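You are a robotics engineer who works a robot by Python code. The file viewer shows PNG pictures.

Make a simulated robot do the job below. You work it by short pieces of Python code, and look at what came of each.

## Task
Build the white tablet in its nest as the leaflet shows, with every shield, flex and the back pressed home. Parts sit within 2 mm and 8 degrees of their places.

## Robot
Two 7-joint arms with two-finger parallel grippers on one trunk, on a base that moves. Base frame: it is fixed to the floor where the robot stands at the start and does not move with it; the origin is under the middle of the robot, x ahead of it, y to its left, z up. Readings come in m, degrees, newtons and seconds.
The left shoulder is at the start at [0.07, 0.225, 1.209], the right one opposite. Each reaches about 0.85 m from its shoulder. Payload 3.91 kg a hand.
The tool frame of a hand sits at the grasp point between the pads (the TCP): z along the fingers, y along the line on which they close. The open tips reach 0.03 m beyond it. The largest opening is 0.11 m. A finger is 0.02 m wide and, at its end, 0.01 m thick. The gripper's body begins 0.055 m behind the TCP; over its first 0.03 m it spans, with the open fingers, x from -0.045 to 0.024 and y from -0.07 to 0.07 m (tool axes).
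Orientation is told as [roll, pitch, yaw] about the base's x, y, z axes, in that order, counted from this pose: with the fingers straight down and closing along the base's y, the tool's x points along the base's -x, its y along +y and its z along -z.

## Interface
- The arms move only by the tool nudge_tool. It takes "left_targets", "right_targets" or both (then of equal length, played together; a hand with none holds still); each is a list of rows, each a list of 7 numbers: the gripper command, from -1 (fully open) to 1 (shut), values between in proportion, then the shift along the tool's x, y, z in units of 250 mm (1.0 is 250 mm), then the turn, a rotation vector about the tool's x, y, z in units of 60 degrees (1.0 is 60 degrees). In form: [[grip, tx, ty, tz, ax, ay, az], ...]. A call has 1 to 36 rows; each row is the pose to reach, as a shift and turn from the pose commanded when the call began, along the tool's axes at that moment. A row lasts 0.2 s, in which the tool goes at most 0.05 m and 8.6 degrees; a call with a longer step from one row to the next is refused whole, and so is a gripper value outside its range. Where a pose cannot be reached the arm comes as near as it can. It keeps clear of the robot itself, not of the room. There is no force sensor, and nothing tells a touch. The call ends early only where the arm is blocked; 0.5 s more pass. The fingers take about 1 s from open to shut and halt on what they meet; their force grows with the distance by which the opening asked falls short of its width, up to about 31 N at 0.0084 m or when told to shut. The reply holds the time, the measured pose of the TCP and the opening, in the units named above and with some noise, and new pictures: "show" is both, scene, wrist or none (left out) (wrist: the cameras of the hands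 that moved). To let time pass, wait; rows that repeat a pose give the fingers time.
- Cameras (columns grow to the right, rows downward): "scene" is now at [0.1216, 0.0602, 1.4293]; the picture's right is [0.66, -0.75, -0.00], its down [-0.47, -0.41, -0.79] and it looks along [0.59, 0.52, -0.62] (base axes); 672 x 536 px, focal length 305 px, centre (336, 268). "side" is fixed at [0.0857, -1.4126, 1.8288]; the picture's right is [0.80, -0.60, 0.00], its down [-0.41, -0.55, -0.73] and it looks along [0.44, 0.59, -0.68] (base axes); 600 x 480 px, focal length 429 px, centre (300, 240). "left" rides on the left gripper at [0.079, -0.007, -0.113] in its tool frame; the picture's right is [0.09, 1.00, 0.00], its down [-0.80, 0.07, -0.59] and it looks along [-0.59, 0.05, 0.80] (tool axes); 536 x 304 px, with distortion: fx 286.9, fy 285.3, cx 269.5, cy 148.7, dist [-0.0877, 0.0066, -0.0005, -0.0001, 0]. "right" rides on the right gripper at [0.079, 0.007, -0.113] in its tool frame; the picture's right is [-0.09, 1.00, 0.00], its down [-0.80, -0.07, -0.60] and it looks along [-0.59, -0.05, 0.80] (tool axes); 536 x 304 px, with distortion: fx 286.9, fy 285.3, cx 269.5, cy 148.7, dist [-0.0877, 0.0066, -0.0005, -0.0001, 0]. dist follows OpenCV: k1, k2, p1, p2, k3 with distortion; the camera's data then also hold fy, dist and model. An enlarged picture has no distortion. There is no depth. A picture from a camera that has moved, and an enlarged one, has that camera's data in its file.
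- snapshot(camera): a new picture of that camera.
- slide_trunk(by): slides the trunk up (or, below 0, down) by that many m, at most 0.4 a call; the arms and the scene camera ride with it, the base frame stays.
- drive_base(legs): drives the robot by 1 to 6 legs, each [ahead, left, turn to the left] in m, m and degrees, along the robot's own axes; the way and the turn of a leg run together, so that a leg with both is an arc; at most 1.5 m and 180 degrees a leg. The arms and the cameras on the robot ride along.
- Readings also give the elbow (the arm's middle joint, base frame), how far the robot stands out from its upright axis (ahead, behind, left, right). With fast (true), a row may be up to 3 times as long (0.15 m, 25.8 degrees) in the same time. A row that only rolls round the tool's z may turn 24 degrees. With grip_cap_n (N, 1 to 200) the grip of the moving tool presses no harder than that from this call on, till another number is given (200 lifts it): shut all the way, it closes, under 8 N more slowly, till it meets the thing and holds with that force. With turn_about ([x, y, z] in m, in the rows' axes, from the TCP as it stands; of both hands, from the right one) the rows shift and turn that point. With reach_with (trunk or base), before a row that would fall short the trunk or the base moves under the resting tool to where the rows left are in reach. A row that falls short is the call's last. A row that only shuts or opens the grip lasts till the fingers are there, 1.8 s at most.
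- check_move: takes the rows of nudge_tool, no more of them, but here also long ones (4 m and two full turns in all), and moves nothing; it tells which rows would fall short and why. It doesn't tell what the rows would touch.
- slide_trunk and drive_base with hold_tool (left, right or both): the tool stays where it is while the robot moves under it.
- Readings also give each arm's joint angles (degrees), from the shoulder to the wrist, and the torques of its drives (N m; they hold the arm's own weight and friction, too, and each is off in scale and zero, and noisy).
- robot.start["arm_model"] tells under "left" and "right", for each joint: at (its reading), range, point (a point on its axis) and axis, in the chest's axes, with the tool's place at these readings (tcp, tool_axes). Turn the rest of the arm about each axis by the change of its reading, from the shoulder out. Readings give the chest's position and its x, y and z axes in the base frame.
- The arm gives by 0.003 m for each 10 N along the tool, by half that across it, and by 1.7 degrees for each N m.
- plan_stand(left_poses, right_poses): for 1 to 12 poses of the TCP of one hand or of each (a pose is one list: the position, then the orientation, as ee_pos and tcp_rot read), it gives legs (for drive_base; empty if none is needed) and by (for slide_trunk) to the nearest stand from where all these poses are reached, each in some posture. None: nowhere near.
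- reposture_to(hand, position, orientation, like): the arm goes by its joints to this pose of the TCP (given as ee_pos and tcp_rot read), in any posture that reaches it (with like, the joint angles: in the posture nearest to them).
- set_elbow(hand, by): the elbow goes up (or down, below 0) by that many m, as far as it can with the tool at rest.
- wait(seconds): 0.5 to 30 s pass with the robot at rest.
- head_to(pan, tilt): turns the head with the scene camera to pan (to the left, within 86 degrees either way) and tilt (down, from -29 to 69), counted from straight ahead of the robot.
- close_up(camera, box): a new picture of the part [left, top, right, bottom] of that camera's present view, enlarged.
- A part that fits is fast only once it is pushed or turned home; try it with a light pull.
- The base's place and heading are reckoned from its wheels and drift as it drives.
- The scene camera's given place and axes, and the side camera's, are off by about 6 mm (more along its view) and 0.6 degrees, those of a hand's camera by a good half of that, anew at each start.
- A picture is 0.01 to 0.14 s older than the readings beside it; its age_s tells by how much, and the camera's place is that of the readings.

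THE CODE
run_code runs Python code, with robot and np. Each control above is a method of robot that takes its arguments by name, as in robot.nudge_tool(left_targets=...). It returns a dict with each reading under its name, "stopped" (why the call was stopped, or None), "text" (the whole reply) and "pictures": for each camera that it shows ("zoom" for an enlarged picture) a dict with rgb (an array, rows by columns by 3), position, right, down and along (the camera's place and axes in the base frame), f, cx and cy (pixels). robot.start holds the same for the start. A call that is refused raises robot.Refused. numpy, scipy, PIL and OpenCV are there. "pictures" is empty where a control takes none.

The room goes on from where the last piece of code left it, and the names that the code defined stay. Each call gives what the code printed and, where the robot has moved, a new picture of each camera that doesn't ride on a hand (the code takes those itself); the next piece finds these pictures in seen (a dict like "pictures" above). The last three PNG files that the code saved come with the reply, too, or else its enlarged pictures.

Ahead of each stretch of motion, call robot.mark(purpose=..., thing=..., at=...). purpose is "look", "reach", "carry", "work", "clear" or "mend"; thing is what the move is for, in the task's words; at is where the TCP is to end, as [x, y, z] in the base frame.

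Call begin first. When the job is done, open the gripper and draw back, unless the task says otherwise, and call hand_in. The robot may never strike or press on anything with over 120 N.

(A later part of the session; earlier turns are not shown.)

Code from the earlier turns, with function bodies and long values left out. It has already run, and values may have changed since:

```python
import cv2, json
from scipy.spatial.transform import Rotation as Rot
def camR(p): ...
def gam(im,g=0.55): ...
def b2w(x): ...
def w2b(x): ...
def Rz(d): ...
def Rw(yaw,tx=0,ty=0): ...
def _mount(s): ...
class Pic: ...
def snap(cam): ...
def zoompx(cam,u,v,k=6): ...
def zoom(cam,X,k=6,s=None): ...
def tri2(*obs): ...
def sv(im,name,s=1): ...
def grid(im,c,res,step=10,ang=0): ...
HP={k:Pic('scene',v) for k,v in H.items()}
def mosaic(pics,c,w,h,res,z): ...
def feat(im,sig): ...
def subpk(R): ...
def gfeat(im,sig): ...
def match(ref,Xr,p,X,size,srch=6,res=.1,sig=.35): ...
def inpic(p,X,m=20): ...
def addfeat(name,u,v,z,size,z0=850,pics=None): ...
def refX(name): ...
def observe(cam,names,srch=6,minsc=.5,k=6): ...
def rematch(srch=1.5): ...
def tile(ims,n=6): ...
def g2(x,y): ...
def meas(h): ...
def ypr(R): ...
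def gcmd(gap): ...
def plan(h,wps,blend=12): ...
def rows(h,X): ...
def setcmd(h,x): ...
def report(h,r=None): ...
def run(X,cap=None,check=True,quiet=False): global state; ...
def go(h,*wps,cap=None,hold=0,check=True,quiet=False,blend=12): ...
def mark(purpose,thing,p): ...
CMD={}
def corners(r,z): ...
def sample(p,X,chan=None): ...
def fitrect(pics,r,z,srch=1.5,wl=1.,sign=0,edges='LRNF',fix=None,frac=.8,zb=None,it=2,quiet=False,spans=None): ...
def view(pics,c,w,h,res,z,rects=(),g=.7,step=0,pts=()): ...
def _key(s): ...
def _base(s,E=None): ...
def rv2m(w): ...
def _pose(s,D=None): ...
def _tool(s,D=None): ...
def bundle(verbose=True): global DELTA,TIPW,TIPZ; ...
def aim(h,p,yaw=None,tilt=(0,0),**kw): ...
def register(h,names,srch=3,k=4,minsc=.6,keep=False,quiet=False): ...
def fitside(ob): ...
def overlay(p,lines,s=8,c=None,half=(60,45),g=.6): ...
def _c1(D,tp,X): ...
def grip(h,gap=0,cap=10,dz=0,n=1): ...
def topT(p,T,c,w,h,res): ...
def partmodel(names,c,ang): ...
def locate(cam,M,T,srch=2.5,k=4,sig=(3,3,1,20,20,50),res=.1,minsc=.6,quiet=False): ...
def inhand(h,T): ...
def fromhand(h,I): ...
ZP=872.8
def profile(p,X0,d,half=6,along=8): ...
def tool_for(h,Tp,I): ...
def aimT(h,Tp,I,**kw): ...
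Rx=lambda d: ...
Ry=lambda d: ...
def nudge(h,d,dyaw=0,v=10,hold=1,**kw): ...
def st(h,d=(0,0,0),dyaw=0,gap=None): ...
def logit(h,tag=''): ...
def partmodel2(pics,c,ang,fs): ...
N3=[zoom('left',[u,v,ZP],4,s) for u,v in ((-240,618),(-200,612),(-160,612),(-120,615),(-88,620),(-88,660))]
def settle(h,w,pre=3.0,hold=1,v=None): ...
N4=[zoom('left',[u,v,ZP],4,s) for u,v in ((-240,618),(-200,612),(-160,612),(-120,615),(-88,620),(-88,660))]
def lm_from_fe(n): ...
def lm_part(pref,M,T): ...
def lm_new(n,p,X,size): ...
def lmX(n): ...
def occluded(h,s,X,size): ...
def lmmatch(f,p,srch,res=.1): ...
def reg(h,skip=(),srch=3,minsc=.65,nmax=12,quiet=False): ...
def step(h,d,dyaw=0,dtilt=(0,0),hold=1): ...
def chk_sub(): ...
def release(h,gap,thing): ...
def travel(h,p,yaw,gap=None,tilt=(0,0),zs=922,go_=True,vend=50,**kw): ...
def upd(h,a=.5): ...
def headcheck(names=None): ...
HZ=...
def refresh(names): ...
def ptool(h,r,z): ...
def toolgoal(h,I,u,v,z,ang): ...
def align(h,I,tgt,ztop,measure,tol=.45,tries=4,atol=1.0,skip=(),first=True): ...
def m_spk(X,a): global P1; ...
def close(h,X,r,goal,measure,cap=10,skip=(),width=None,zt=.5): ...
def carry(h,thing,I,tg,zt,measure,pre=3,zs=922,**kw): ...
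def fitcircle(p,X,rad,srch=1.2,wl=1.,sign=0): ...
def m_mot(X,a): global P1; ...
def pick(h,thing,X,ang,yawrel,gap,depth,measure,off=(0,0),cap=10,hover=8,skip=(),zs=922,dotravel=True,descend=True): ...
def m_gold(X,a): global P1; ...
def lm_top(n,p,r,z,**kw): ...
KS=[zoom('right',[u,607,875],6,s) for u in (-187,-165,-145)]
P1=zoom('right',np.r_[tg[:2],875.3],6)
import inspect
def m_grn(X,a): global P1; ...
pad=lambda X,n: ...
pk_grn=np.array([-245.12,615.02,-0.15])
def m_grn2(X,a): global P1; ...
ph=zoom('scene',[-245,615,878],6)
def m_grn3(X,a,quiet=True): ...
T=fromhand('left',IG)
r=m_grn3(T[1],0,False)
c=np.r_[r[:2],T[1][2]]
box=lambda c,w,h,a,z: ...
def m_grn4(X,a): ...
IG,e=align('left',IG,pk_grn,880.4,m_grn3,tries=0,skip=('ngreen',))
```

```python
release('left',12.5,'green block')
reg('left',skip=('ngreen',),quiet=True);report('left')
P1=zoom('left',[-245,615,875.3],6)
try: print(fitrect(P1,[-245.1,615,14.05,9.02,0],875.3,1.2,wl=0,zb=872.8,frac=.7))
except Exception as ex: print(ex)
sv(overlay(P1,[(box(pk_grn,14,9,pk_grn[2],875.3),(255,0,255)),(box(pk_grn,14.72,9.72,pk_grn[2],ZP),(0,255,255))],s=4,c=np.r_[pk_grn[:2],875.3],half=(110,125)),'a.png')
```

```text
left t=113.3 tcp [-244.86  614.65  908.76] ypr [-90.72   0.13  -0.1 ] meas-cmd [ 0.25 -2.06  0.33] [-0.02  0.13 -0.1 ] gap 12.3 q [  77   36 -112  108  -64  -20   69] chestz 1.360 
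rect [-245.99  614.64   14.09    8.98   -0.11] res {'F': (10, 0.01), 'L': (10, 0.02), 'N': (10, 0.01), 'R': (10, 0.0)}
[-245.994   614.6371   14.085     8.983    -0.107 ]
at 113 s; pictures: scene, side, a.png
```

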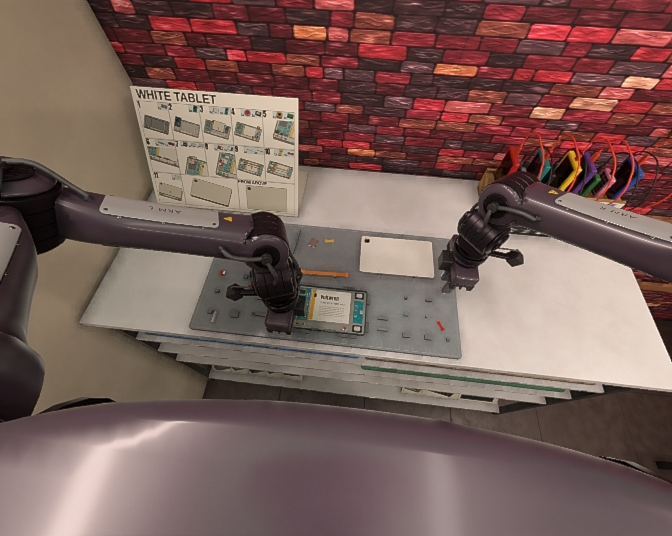

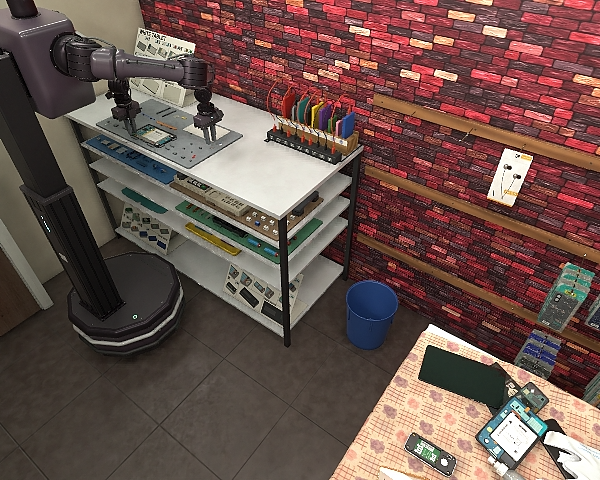

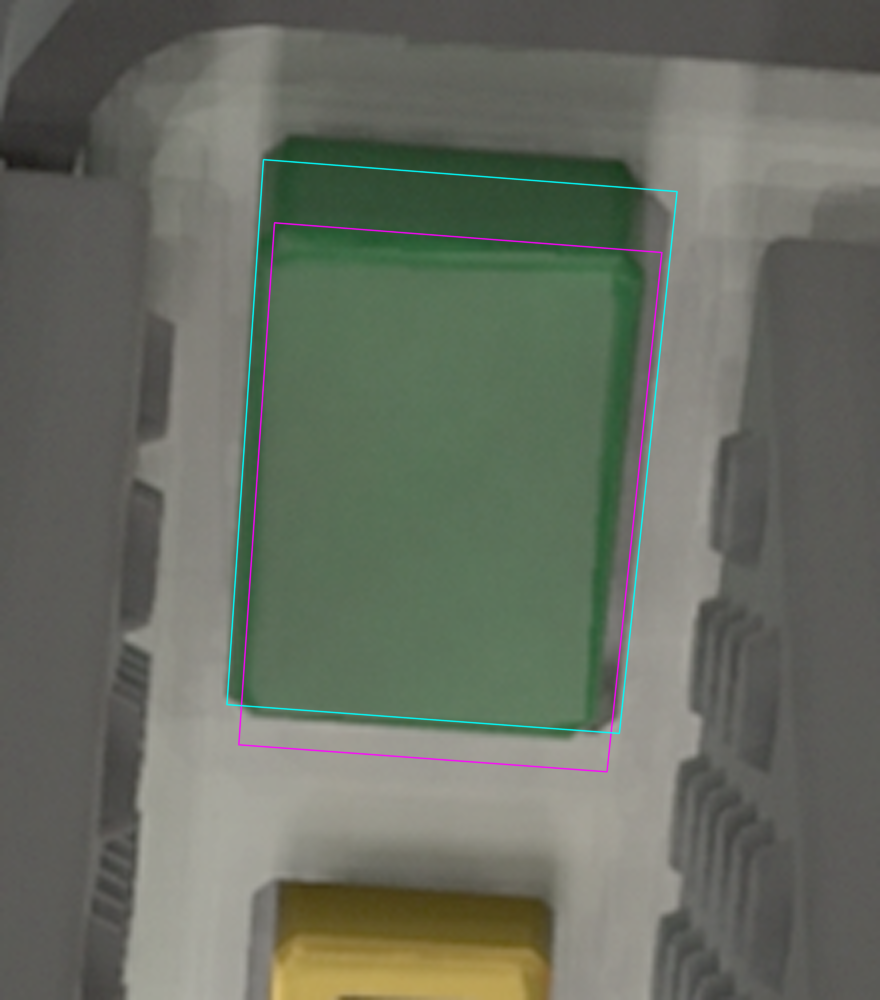

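```python
mark('mend','green block',[-243.6,617.8,905.0])
c=CMD['left'];rows=[st('left',[-.3,1.4,0],gap=.5),st('left',[-.4,2.6,0],gap=.5),st('left',[-.4,2.6,-1.3],gap=.5),st('left',[-.4,2.6,-2.6],gap=.5),st('left',[-.4,2.6,-2.6],gap=.5),
 st('left',[.5,2.9,-3.0],gap=.5),st('left',[1.4,3.3,-3.6],gap=.5),st('left',[1.4,3.3,-3.6],gap=.5)]
run({'left':np.array(rows)},check=False,quiet=True)
reg('left',skip=('ngreen',),quiet=True);report('left')
P1=zoom('left',[-245,615,875.3],6)
sv(overlay(P1,[(box(pk_grn,14,9,pk_grn[2],875.3),(255,0,255)),(box(pk_grn,14.72,9.72,pk_grn[2],ZP),(0,255,255))],s=4,c=np.r_[pk_grn[:2],875.3],half=(110,125)),'a.png')
```

```text
Traceback (most recent call last):
  File "code112", line 4, in <module>
    run({'left':np.array(rows)},check=False,quiet=True)
    ~~~^^^^^^^^^^^^^^^^^^^^^^^^^^^^^^^^^^^^^^^^^^^^^^^^
TypeError: 'list' object is not callable
at 113 s; pictures: none, as the robot has not moved
```

```python
import dis,gc,types,linecache
print([ (o.__name__,o.__code__.co_filename) for o in gc.get_objects() if isinstance(o,types.FunctionType) and o.__name__=='rows'])
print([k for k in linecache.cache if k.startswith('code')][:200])
fs={k:v for k,v in globals().items() if isinstance(v,types.FunctionType) and v.__code__.co_filename.startswith('code')}
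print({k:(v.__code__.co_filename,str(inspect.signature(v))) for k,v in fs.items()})
def names(co):
    s=set(co.co_names)
    for c_ in co.co_consts:
        if isinstance(c_,types.CodeType): s|=names(c_)
    return s
print([k for k,v in fs.items() if 'rows' in names(v.__code__)])
dis.dis(run)
```

```text
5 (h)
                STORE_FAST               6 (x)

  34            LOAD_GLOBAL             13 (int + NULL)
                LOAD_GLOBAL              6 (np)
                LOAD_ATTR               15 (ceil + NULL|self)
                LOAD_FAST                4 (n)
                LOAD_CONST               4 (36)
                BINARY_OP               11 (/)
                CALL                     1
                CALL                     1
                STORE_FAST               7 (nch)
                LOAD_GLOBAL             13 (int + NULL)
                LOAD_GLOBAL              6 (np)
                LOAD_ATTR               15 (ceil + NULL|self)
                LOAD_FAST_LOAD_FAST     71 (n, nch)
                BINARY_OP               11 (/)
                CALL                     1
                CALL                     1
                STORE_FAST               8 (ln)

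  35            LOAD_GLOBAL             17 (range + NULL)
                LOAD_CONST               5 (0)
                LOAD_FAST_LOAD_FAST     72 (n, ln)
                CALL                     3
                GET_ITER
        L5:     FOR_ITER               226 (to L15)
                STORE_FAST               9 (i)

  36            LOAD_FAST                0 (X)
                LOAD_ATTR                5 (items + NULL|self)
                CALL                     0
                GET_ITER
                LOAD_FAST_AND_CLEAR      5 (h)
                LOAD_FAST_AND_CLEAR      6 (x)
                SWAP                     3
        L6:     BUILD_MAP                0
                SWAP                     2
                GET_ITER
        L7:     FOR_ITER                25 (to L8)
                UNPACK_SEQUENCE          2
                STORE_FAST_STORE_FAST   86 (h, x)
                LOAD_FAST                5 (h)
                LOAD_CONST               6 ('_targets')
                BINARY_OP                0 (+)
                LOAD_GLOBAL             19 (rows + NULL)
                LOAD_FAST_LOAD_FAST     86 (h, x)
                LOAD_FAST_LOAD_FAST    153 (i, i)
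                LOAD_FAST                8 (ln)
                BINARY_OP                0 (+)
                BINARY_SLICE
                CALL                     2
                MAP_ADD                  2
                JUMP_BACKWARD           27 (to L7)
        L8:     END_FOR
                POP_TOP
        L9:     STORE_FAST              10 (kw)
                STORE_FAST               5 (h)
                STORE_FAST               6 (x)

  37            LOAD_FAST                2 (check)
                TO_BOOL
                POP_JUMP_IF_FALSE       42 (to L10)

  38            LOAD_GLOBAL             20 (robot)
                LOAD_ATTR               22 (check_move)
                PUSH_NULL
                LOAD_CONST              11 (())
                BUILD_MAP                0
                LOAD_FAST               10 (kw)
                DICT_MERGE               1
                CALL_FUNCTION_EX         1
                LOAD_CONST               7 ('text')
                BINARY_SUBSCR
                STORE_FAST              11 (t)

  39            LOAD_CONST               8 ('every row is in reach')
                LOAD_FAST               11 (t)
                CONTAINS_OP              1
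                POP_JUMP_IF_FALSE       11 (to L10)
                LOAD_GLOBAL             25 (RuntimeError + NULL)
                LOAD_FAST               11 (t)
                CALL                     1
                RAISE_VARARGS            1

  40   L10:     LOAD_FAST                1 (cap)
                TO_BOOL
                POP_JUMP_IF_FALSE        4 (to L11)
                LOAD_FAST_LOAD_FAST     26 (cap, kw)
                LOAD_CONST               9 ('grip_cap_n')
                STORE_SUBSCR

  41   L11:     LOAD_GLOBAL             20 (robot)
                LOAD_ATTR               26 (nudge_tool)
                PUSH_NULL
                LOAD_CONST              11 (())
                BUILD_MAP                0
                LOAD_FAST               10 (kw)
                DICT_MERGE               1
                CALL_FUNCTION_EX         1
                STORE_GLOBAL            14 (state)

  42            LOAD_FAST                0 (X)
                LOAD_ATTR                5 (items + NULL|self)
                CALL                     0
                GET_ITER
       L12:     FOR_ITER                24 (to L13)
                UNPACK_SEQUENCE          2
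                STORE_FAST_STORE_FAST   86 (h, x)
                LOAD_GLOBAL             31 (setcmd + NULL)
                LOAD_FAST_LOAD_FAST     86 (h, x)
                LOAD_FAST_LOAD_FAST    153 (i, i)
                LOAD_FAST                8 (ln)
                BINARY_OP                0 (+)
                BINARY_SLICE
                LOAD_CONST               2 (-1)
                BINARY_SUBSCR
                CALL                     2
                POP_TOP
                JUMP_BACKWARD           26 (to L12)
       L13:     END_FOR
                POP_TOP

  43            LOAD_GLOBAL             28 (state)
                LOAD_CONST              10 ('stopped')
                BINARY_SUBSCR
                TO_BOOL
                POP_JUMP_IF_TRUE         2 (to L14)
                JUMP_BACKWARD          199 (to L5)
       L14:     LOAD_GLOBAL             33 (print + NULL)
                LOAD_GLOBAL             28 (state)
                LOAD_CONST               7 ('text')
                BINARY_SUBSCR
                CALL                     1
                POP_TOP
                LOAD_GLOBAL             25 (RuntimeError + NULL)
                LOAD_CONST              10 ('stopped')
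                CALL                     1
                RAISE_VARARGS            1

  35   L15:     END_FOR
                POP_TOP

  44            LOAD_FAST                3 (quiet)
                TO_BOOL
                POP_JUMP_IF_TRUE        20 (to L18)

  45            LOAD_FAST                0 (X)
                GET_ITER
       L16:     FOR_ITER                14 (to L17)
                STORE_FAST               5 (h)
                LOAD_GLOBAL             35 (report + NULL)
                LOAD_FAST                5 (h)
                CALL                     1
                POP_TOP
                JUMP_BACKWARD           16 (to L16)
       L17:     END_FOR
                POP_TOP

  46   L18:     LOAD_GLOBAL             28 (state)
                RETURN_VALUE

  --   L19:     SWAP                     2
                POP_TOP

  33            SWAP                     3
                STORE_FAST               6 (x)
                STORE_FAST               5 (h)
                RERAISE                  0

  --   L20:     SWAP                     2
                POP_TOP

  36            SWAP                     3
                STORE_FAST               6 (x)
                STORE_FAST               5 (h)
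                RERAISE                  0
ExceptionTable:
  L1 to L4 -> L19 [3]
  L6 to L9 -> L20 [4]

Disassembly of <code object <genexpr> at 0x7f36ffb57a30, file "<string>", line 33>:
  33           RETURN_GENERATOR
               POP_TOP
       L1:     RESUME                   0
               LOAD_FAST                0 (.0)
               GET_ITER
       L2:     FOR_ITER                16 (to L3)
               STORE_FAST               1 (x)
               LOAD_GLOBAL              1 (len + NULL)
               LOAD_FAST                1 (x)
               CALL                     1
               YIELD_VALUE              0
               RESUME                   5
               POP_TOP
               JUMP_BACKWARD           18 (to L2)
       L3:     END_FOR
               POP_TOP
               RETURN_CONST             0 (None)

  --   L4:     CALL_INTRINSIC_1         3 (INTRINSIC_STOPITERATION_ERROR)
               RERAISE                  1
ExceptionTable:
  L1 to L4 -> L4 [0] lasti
at 113 s; pictures: none, as the robot has not moved
```

```python
fs={k:v for k,v in globals().items() if isinstance(v,types.FunctionType) and (v.__code__.co_filename.startswith('code') or v.__code__.co_filename=='<string>')}
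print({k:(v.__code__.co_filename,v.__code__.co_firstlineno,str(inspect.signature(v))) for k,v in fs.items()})
print([k for k,v in fs.items() if 'rows' in names(v.__code__)])
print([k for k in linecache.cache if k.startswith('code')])
big=[(k,len(v)) for k,v in globals().items() if isinstance(v,str) and len(v)>200];print(big)
import os;print(os.listdir('.'))
```

```text
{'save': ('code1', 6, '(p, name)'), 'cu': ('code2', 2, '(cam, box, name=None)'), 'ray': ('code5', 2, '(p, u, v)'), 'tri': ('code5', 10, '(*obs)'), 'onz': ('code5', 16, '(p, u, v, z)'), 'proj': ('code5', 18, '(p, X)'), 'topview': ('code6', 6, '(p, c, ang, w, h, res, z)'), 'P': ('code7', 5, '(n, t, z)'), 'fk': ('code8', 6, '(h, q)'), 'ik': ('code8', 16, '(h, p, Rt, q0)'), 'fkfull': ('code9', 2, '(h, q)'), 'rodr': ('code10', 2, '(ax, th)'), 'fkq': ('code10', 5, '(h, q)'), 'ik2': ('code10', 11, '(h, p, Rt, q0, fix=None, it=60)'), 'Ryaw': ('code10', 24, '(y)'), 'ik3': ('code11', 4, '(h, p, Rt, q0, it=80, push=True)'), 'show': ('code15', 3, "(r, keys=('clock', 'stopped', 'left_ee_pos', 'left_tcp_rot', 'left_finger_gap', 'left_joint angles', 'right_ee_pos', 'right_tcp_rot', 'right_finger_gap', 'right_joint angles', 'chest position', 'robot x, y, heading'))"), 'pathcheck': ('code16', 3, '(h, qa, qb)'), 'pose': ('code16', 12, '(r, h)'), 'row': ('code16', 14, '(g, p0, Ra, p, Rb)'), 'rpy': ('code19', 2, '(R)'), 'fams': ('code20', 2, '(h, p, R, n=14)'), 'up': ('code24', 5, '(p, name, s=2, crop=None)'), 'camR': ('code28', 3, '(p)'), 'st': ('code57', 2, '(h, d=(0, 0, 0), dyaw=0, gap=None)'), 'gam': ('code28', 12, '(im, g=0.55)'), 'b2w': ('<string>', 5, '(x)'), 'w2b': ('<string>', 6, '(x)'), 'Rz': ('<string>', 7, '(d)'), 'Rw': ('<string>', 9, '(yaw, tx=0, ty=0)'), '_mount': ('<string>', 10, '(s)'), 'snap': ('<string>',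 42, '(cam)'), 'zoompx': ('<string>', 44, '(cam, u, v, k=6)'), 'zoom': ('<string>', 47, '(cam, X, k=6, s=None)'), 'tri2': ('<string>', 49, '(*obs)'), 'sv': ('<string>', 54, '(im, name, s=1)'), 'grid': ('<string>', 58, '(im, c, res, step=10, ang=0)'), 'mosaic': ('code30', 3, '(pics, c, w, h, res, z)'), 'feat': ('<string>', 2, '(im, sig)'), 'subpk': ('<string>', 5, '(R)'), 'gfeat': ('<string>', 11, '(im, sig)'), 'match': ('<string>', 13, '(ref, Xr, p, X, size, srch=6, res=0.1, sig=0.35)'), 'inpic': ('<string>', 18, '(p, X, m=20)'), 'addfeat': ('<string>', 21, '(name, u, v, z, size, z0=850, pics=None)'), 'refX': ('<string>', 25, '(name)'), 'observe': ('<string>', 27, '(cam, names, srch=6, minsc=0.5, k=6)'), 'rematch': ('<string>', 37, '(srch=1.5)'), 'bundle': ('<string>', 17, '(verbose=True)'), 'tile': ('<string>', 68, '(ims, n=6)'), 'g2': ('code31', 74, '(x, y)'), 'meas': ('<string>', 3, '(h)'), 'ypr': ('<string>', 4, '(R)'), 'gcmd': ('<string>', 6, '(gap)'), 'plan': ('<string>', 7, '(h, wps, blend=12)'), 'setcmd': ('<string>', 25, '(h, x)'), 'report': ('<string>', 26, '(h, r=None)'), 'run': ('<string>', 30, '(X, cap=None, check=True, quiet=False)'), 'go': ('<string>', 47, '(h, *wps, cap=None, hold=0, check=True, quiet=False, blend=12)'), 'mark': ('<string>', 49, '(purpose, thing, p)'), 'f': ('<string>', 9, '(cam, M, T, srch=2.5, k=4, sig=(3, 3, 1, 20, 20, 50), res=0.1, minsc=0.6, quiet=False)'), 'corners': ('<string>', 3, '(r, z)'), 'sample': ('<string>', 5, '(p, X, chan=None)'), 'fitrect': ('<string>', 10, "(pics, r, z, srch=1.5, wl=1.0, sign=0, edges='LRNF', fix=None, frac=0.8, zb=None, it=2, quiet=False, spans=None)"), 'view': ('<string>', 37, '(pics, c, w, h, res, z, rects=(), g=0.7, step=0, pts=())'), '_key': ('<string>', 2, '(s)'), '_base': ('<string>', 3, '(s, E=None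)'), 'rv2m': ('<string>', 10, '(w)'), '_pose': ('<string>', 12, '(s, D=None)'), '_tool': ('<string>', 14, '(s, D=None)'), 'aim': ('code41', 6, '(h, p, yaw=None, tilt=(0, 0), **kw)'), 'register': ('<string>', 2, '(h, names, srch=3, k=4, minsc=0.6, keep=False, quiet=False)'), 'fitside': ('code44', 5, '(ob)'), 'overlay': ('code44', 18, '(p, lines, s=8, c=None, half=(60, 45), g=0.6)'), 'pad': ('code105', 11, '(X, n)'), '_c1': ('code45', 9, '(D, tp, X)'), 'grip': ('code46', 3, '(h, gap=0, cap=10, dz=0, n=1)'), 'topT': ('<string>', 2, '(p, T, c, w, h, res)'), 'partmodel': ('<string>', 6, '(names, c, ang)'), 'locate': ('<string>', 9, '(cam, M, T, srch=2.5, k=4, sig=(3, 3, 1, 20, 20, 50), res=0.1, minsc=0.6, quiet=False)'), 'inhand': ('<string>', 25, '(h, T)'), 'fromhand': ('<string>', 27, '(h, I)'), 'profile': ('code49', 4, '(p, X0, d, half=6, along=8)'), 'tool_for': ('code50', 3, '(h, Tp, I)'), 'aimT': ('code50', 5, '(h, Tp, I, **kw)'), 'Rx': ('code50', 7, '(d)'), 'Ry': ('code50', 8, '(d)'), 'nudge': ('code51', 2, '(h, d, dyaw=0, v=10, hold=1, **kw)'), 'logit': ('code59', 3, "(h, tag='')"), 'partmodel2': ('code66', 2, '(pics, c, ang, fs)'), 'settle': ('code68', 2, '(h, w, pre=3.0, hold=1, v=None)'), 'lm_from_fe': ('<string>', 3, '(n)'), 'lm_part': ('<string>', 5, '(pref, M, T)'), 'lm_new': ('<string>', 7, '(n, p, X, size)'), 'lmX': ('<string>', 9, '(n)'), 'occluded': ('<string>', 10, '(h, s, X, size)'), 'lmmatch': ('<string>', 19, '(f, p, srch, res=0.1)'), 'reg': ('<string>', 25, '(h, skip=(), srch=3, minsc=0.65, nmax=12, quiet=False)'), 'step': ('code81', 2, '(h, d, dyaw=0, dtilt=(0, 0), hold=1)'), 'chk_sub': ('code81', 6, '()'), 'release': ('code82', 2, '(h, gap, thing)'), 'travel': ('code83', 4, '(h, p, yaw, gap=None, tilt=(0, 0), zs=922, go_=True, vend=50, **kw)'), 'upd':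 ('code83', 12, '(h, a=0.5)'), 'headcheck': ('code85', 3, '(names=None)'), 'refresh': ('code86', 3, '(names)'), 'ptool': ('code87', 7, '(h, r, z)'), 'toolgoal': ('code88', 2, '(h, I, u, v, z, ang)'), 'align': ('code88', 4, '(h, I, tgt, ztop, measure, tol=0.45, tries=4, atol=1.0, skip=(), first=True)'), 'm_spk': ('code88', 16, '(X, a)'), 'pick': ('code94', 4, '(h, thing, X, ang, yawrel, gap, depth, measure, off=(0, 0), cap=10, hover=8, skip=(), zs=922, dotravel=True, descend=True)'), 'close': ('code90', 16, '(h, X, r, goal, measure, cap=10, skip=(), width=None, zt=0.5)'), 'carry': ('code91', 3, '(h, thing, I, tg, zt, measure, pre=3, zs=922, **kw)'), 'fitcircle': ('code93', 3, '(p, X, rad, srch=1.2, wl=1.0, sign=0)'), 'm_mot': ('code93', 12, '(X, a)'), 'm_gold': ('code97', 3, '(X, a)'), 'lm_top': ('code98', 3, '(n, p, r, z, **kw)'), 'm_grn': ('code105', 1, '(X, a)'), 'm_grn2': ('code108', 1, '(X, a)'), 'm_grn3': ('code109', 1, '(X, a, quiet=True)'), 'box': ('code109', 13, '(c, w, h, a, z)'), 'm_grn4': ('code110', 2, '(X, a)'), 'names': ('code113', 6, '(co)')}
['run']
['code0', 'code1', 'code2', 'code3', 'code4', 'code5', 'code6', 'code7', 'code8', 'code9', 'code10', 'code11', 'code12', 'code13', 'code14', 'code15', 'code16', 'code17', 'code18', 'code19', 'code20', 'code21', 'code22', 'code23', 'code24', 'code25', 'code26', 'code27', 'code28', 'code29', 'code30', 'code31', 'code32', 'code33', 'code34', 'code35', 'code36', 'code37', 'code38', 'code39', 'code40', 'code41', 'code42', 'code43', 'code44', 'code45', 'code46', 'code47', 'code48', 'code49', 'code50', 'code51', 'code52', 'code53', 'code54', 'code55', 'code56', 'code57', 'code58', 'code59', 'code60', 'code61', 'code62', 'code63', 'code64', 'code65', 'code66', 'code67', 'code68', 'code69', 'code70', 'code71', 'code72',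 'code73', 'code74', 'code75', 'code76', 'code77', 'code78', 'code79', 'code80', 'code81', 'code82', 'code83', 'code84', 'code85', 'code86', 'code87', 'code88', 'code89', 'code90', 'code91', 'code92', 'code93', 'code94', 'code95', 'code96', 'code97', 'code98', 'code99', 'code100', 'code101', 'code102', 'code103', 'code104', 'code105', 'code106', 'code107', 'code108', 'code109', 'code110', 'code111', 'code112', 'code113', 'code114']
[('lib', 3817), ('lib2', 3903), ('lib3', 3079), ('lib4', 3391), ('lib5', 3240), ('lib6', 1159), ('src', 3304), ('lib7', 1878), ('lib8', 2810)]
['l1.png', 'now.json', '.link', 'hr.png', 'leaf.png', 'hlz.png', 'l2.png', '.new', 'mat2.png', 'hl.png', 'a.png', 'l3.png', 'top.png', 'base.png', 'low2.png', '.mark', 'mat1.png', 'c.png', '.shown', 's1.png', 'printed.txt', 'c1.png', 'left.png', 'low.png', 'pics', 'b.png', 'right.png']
at 113 s; pictures: none, as the robot has not moved
```

```python
def rows(h,X):
    c=CMD[h];Ra=Rw(c['yaw'],*c['tilt'])
    return [[gcmd(x[6])]+[float(v) for v in Ra.T@(x[:3]-c['p'])/250]+[float(v) for v in Rot.from_matrix(Ra.T@Rw(x[3],x[4],x[5])).as_rotvec()/np.radians(60)] for x in X]
def seq(h,ds,gap=None,cap=None,check=False):
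    """rows given as offsets (du,dv,dz[,dyaw]) from the present command"""
    return run({h:np.array([st(h,d[:3],d[3] if len(d)>3 else 0,gap) for d in ds])},cap,check=check,quiet=True)
mark('mend','green block',[-243.6,617.8,905.0])
seq('left',[[-.3,1.4,0],[-.4,2.6,0],[-.4,2.6,-1.3],[-.4,2.6,-2.6],[-.4,2.6,-2.6],[.5,2.9,-3.0],[1.4,3.3,-3.6],[1.4,3.3,-3.6]],gap=.5)
reg('left',skip=('ngreen',),quiet=True);report('left')
P1=zoom('left',[-245,615,875.3],6)
sv(overlay(P1,[(box(pk_grn,14,9,pk_grn[2],875.3),(255,0,255)),(box(pk_grn,14.72,9.72,pk_grn[2],ZP),(0,255,255))],s=4,c=np.r_[pk_grn[:2],875.3],half=(110,125)),'a.png')
```

```text
left t=115.3 tcp [-244.28  618.57  905.66] ypr [-90.77   0.26  -0.01] meas-cmd [-0.56 -1.44  0.84] [-0.07  0.26 -0.01] gap 0.0 q [  77   36 -113  107  -64  -19   68] chestz 1.360
at 115 s; pictures: scene, side, a.png
```

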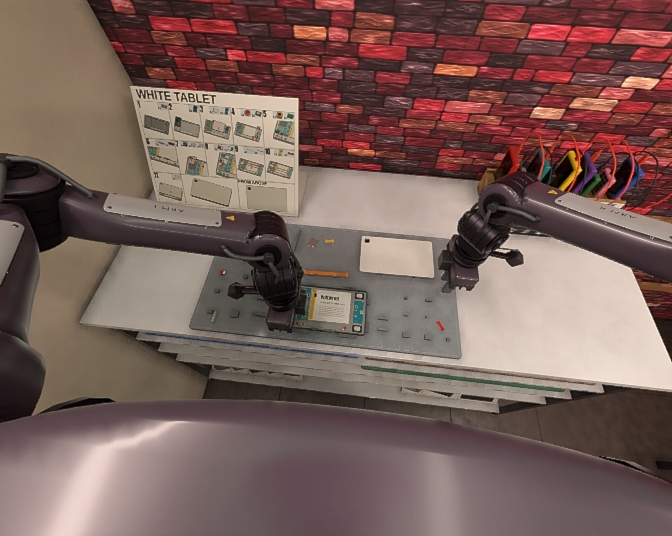

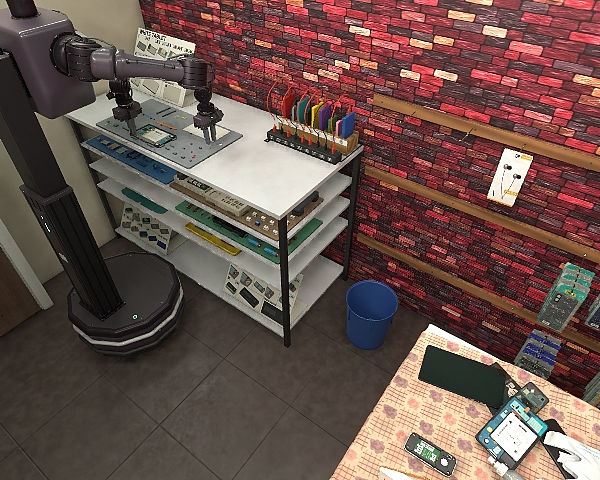

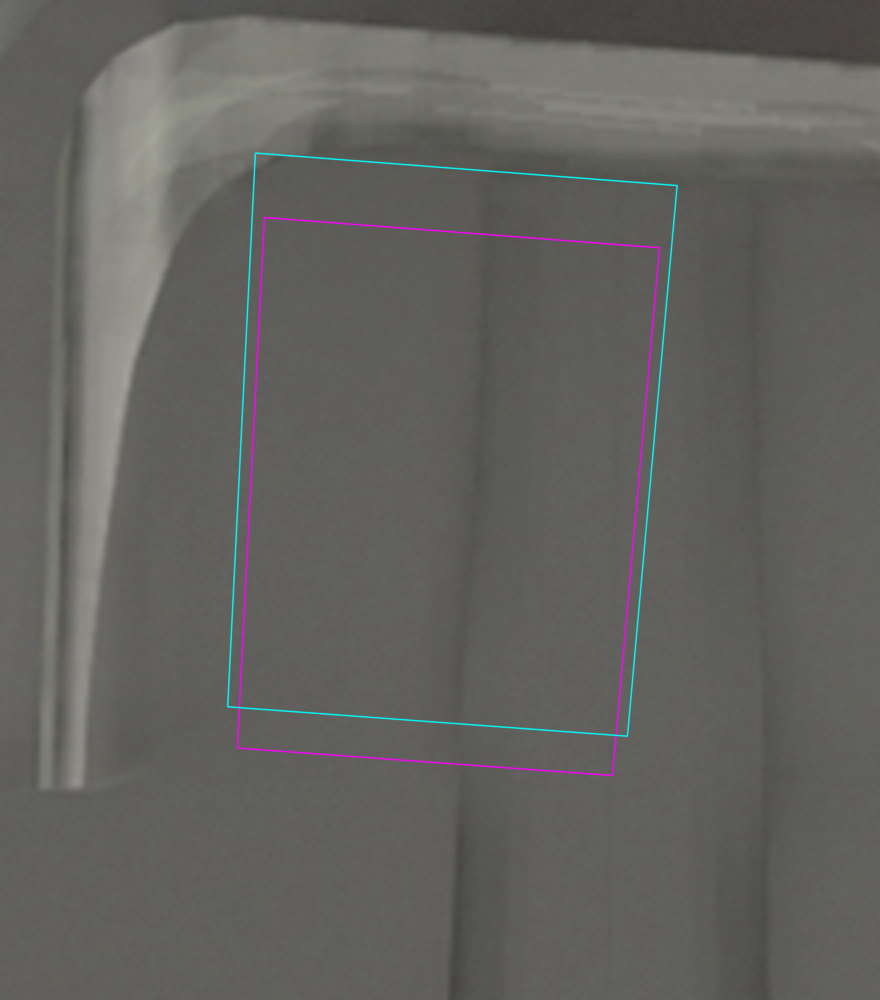

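```python
print(list(HP.keys()),list(HZ.keys()))
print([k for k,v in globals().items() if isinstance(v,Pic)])
s=snap('scene')
pw=zoom('scene',[-436,612,870],6,s);pr_=zoom('scene',[-369,701,870],6,s)
sv(tile([view(pw,(-436,612),45,45,.08,870,step=5),view(pr_,(-369,701),45,45,.08,870,step=5)],2),'a.png')
ks=zoom('scene',[-170,610,873],6,s);sv(view(ks,(-165,610),80,24,.06,872.8,step=5),'b.png')
kl=zoom('left',[-187,608,873],6);sv(gam(kl.rgb),'c.png',2)
```

```text
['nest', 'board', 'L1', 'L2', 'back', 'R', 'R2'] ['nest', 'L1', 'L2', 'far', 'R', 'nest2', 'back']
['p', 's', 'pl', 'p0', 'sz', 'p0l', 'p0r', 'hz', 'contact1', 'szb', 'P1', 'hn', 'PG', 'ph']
at 115 s; pictures: a.png, b.png, c.png
```

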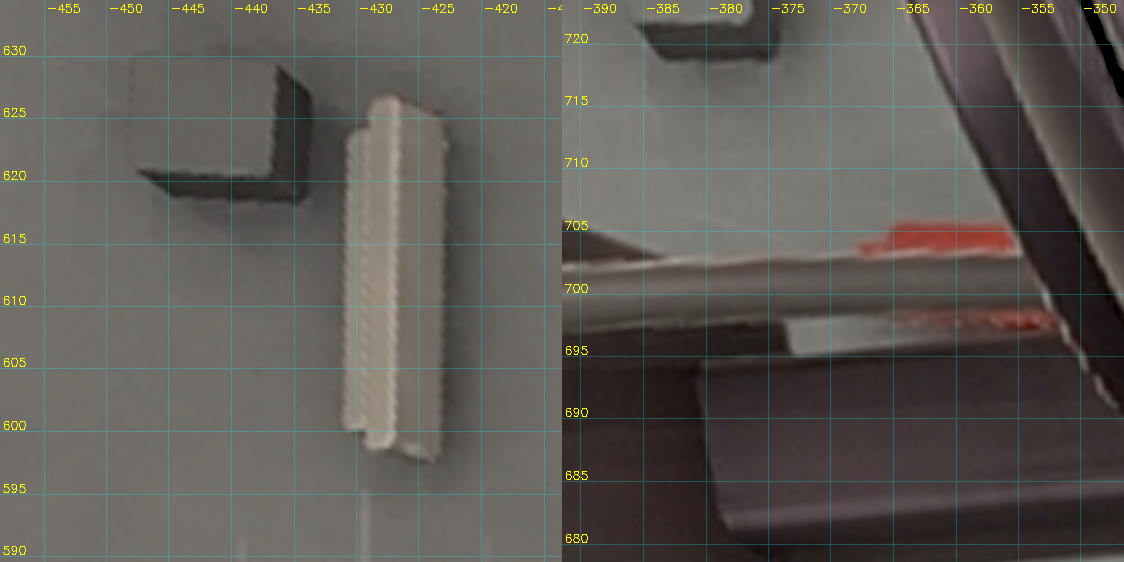

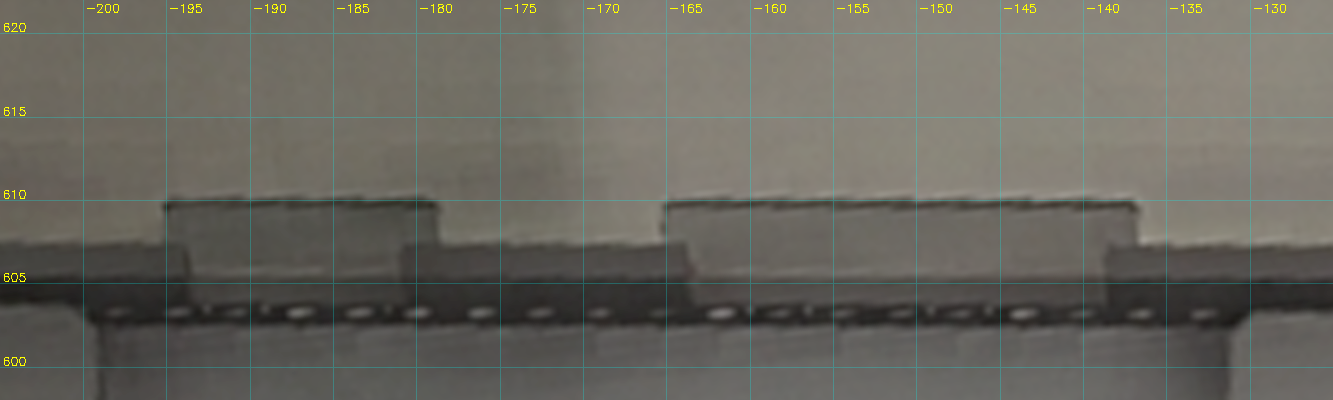

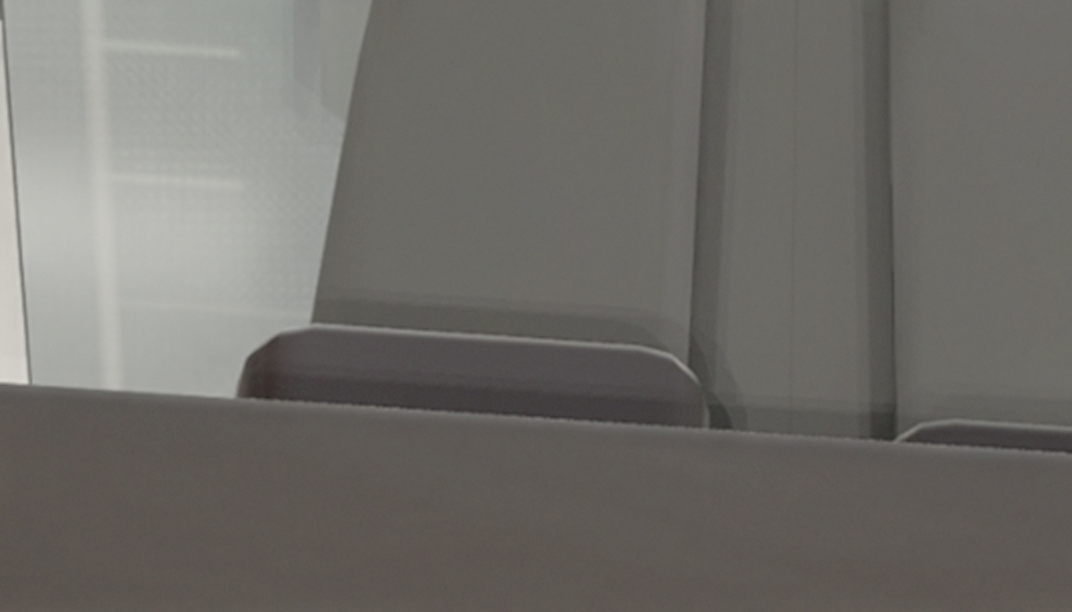

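```python
print(type(KS),type(N3),type(N4),s.pose()[1])
for k in['KS','N3','N4']:
    v=globals()[k];print(k,[(p.cam,p.pose()[1].round(0)) for p in (v if isinstance(v,list) else [v])])
ims=[]
for p in (KS if isinstance(KS,list) else [KS])+(N3 if isinstance(N3,list) else [N3])+(N4 if isinstance(N4,list) else [N4]):
    if inpic(p,np.array([-187,608,873.]),5): ims.append(gam(p.rgb))
print(len(ims))
if ims: sv(tile([cv2.resize(i,(804,456),interpolation=cv2.INTER_CUBIC) for i in ims[:4]],2),'a.png')
q=zoompx('scene',150,162,14);sv(q.rgb,'b.png',1.5)
sv(tile([view(HP['L1'],(-369,701),30,30,.05,870,step=5),view(HP['L2'],(-369,701),30,30,.05,870,step=5)],2),'c.png')
```

```text
<class 'list'> <class 'list'> <class 'list'> [-119.7947  380.6072 1555.1524]
KS [('right', array([-221.,  697., 1022.])), ('right', array([-221.,  697., 1022.])), ('right', array([-221.,  697., 1022.]))]
N3 [('left', array([-154.,  590., 1022.])), ('left', array([-154.,  590., 1022.])), ('left', array([-154.,  590., 1022.])), ('left', array([-154.,  590., 1022.])), ('left', array([-154.,  590., 1022.])), ('left', array([-154.,  590., 1022.]))]
N4 [('left', array([-152.,  589., 1014.])), ('left', array([-152.,  589., 1014.])), ('left', array([-152.,  589., 1014.])), ('left', array([-152.,  589., 1014.])), ('left', array([-152.,  589., 1014.])), ('left', array([-152.,  589., 1014.]))]
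6
at 115 s; pictures: a.png, b.png, c.png
```

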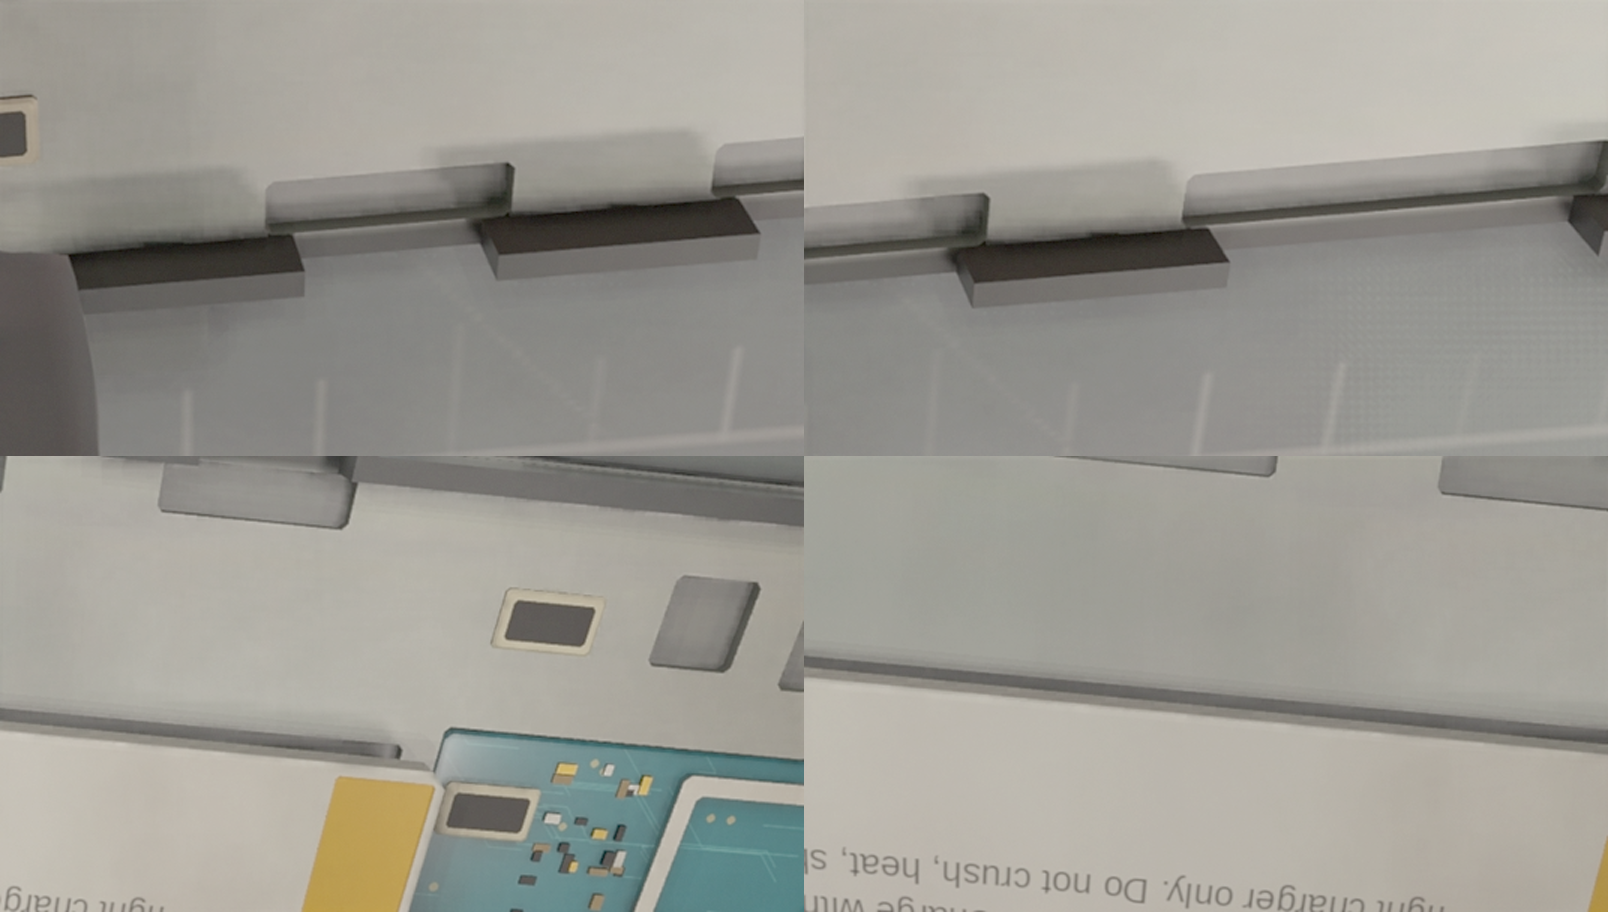

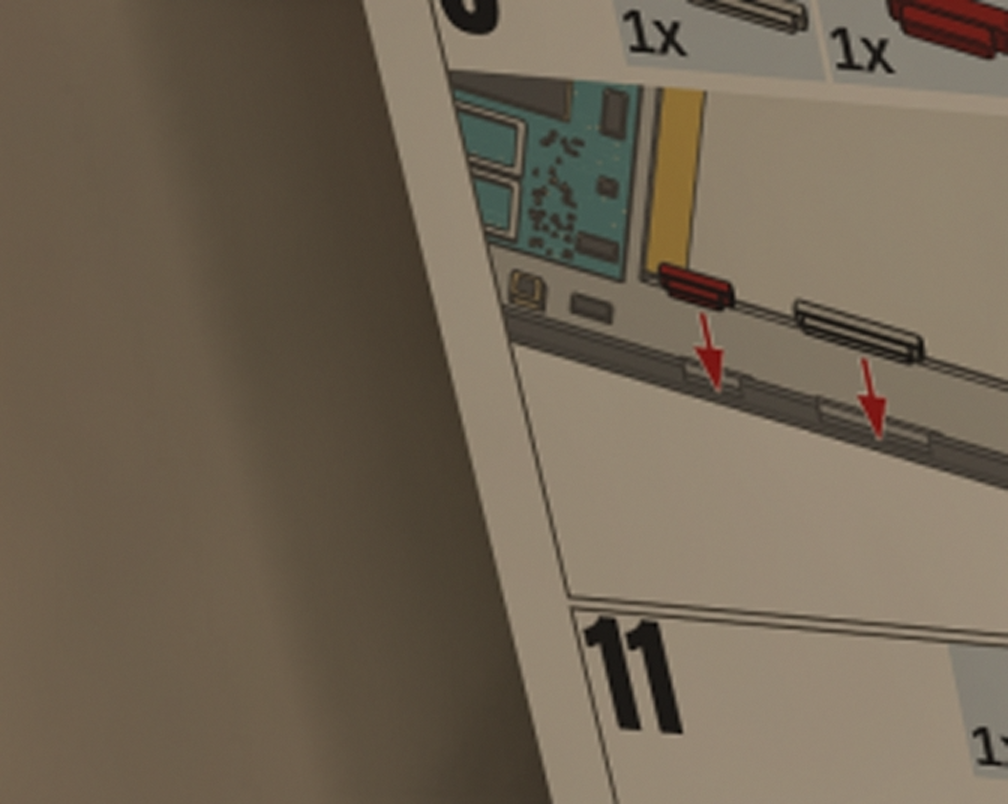

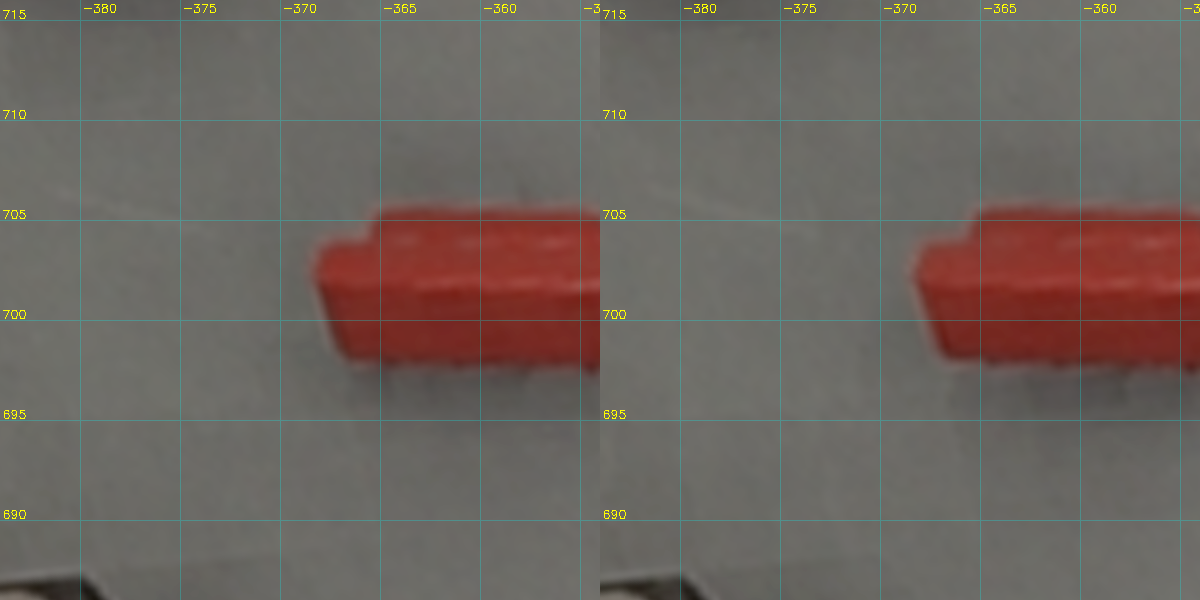

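```python
sv(view(HP['L1'],(-365,700),50,50,.06,870,step=5),'a.png')
RK=np.array([-359.0,701.5,874.5])
mark('reach','red key',[RK[0],RK[1],901.5])
travel('left',[RK[0],RK[1],918],-90,16,zs=918,quiet=True)
reg('left',skip=('ngreen',));upd('left');report('left')
P1=zoom('left',RK,6);sv(gam(P1.rgb),'b.png',2)
s=snap('scene');ph=zoom('scene',[-235,620,873],6,s)
sv(view(ph,(-238,618),40,24,.05,875.3,rects=[[pk_grn[0],pk_grn[1],14,9,pk_grn[2]]],step=5),'c.png')
print(fitrect(ph,[pk_grn[0],pk_grn[1],14,9,0],875.3,1.0,wl=0,zb=872.8,frac=.7))
```

```text
reg [-0.84  0.85  0.36  0.12  0.22 -0.72] sd [0.13 0.09 0.24] {'camring': 0.03, 'tk-350': 0.05, 'tk-300': 0.02}
left t=117.1 tcp [-360.17  702.7   917.26] ypr [-90.3    0.05  -0.21] meas-cmd [-0.76 -0.75 -0.47] [-0.3   0.05 -0.21] gap 15.8 q [  83   48 -114   95  -61   -8   46] chestz 1.359 
rect [-244.77  615.53   13.78    8.35    0.06] res {'F': (10, 0.07), 'L': (10, 0.07), 'N': (10, 0.07), 'R': (10, 0.05)}
[-244.771   615.5265   13.7809    8.3502    0.0556]
at 117 s; pictures: scene, side, a.png, b.png, c.png
```

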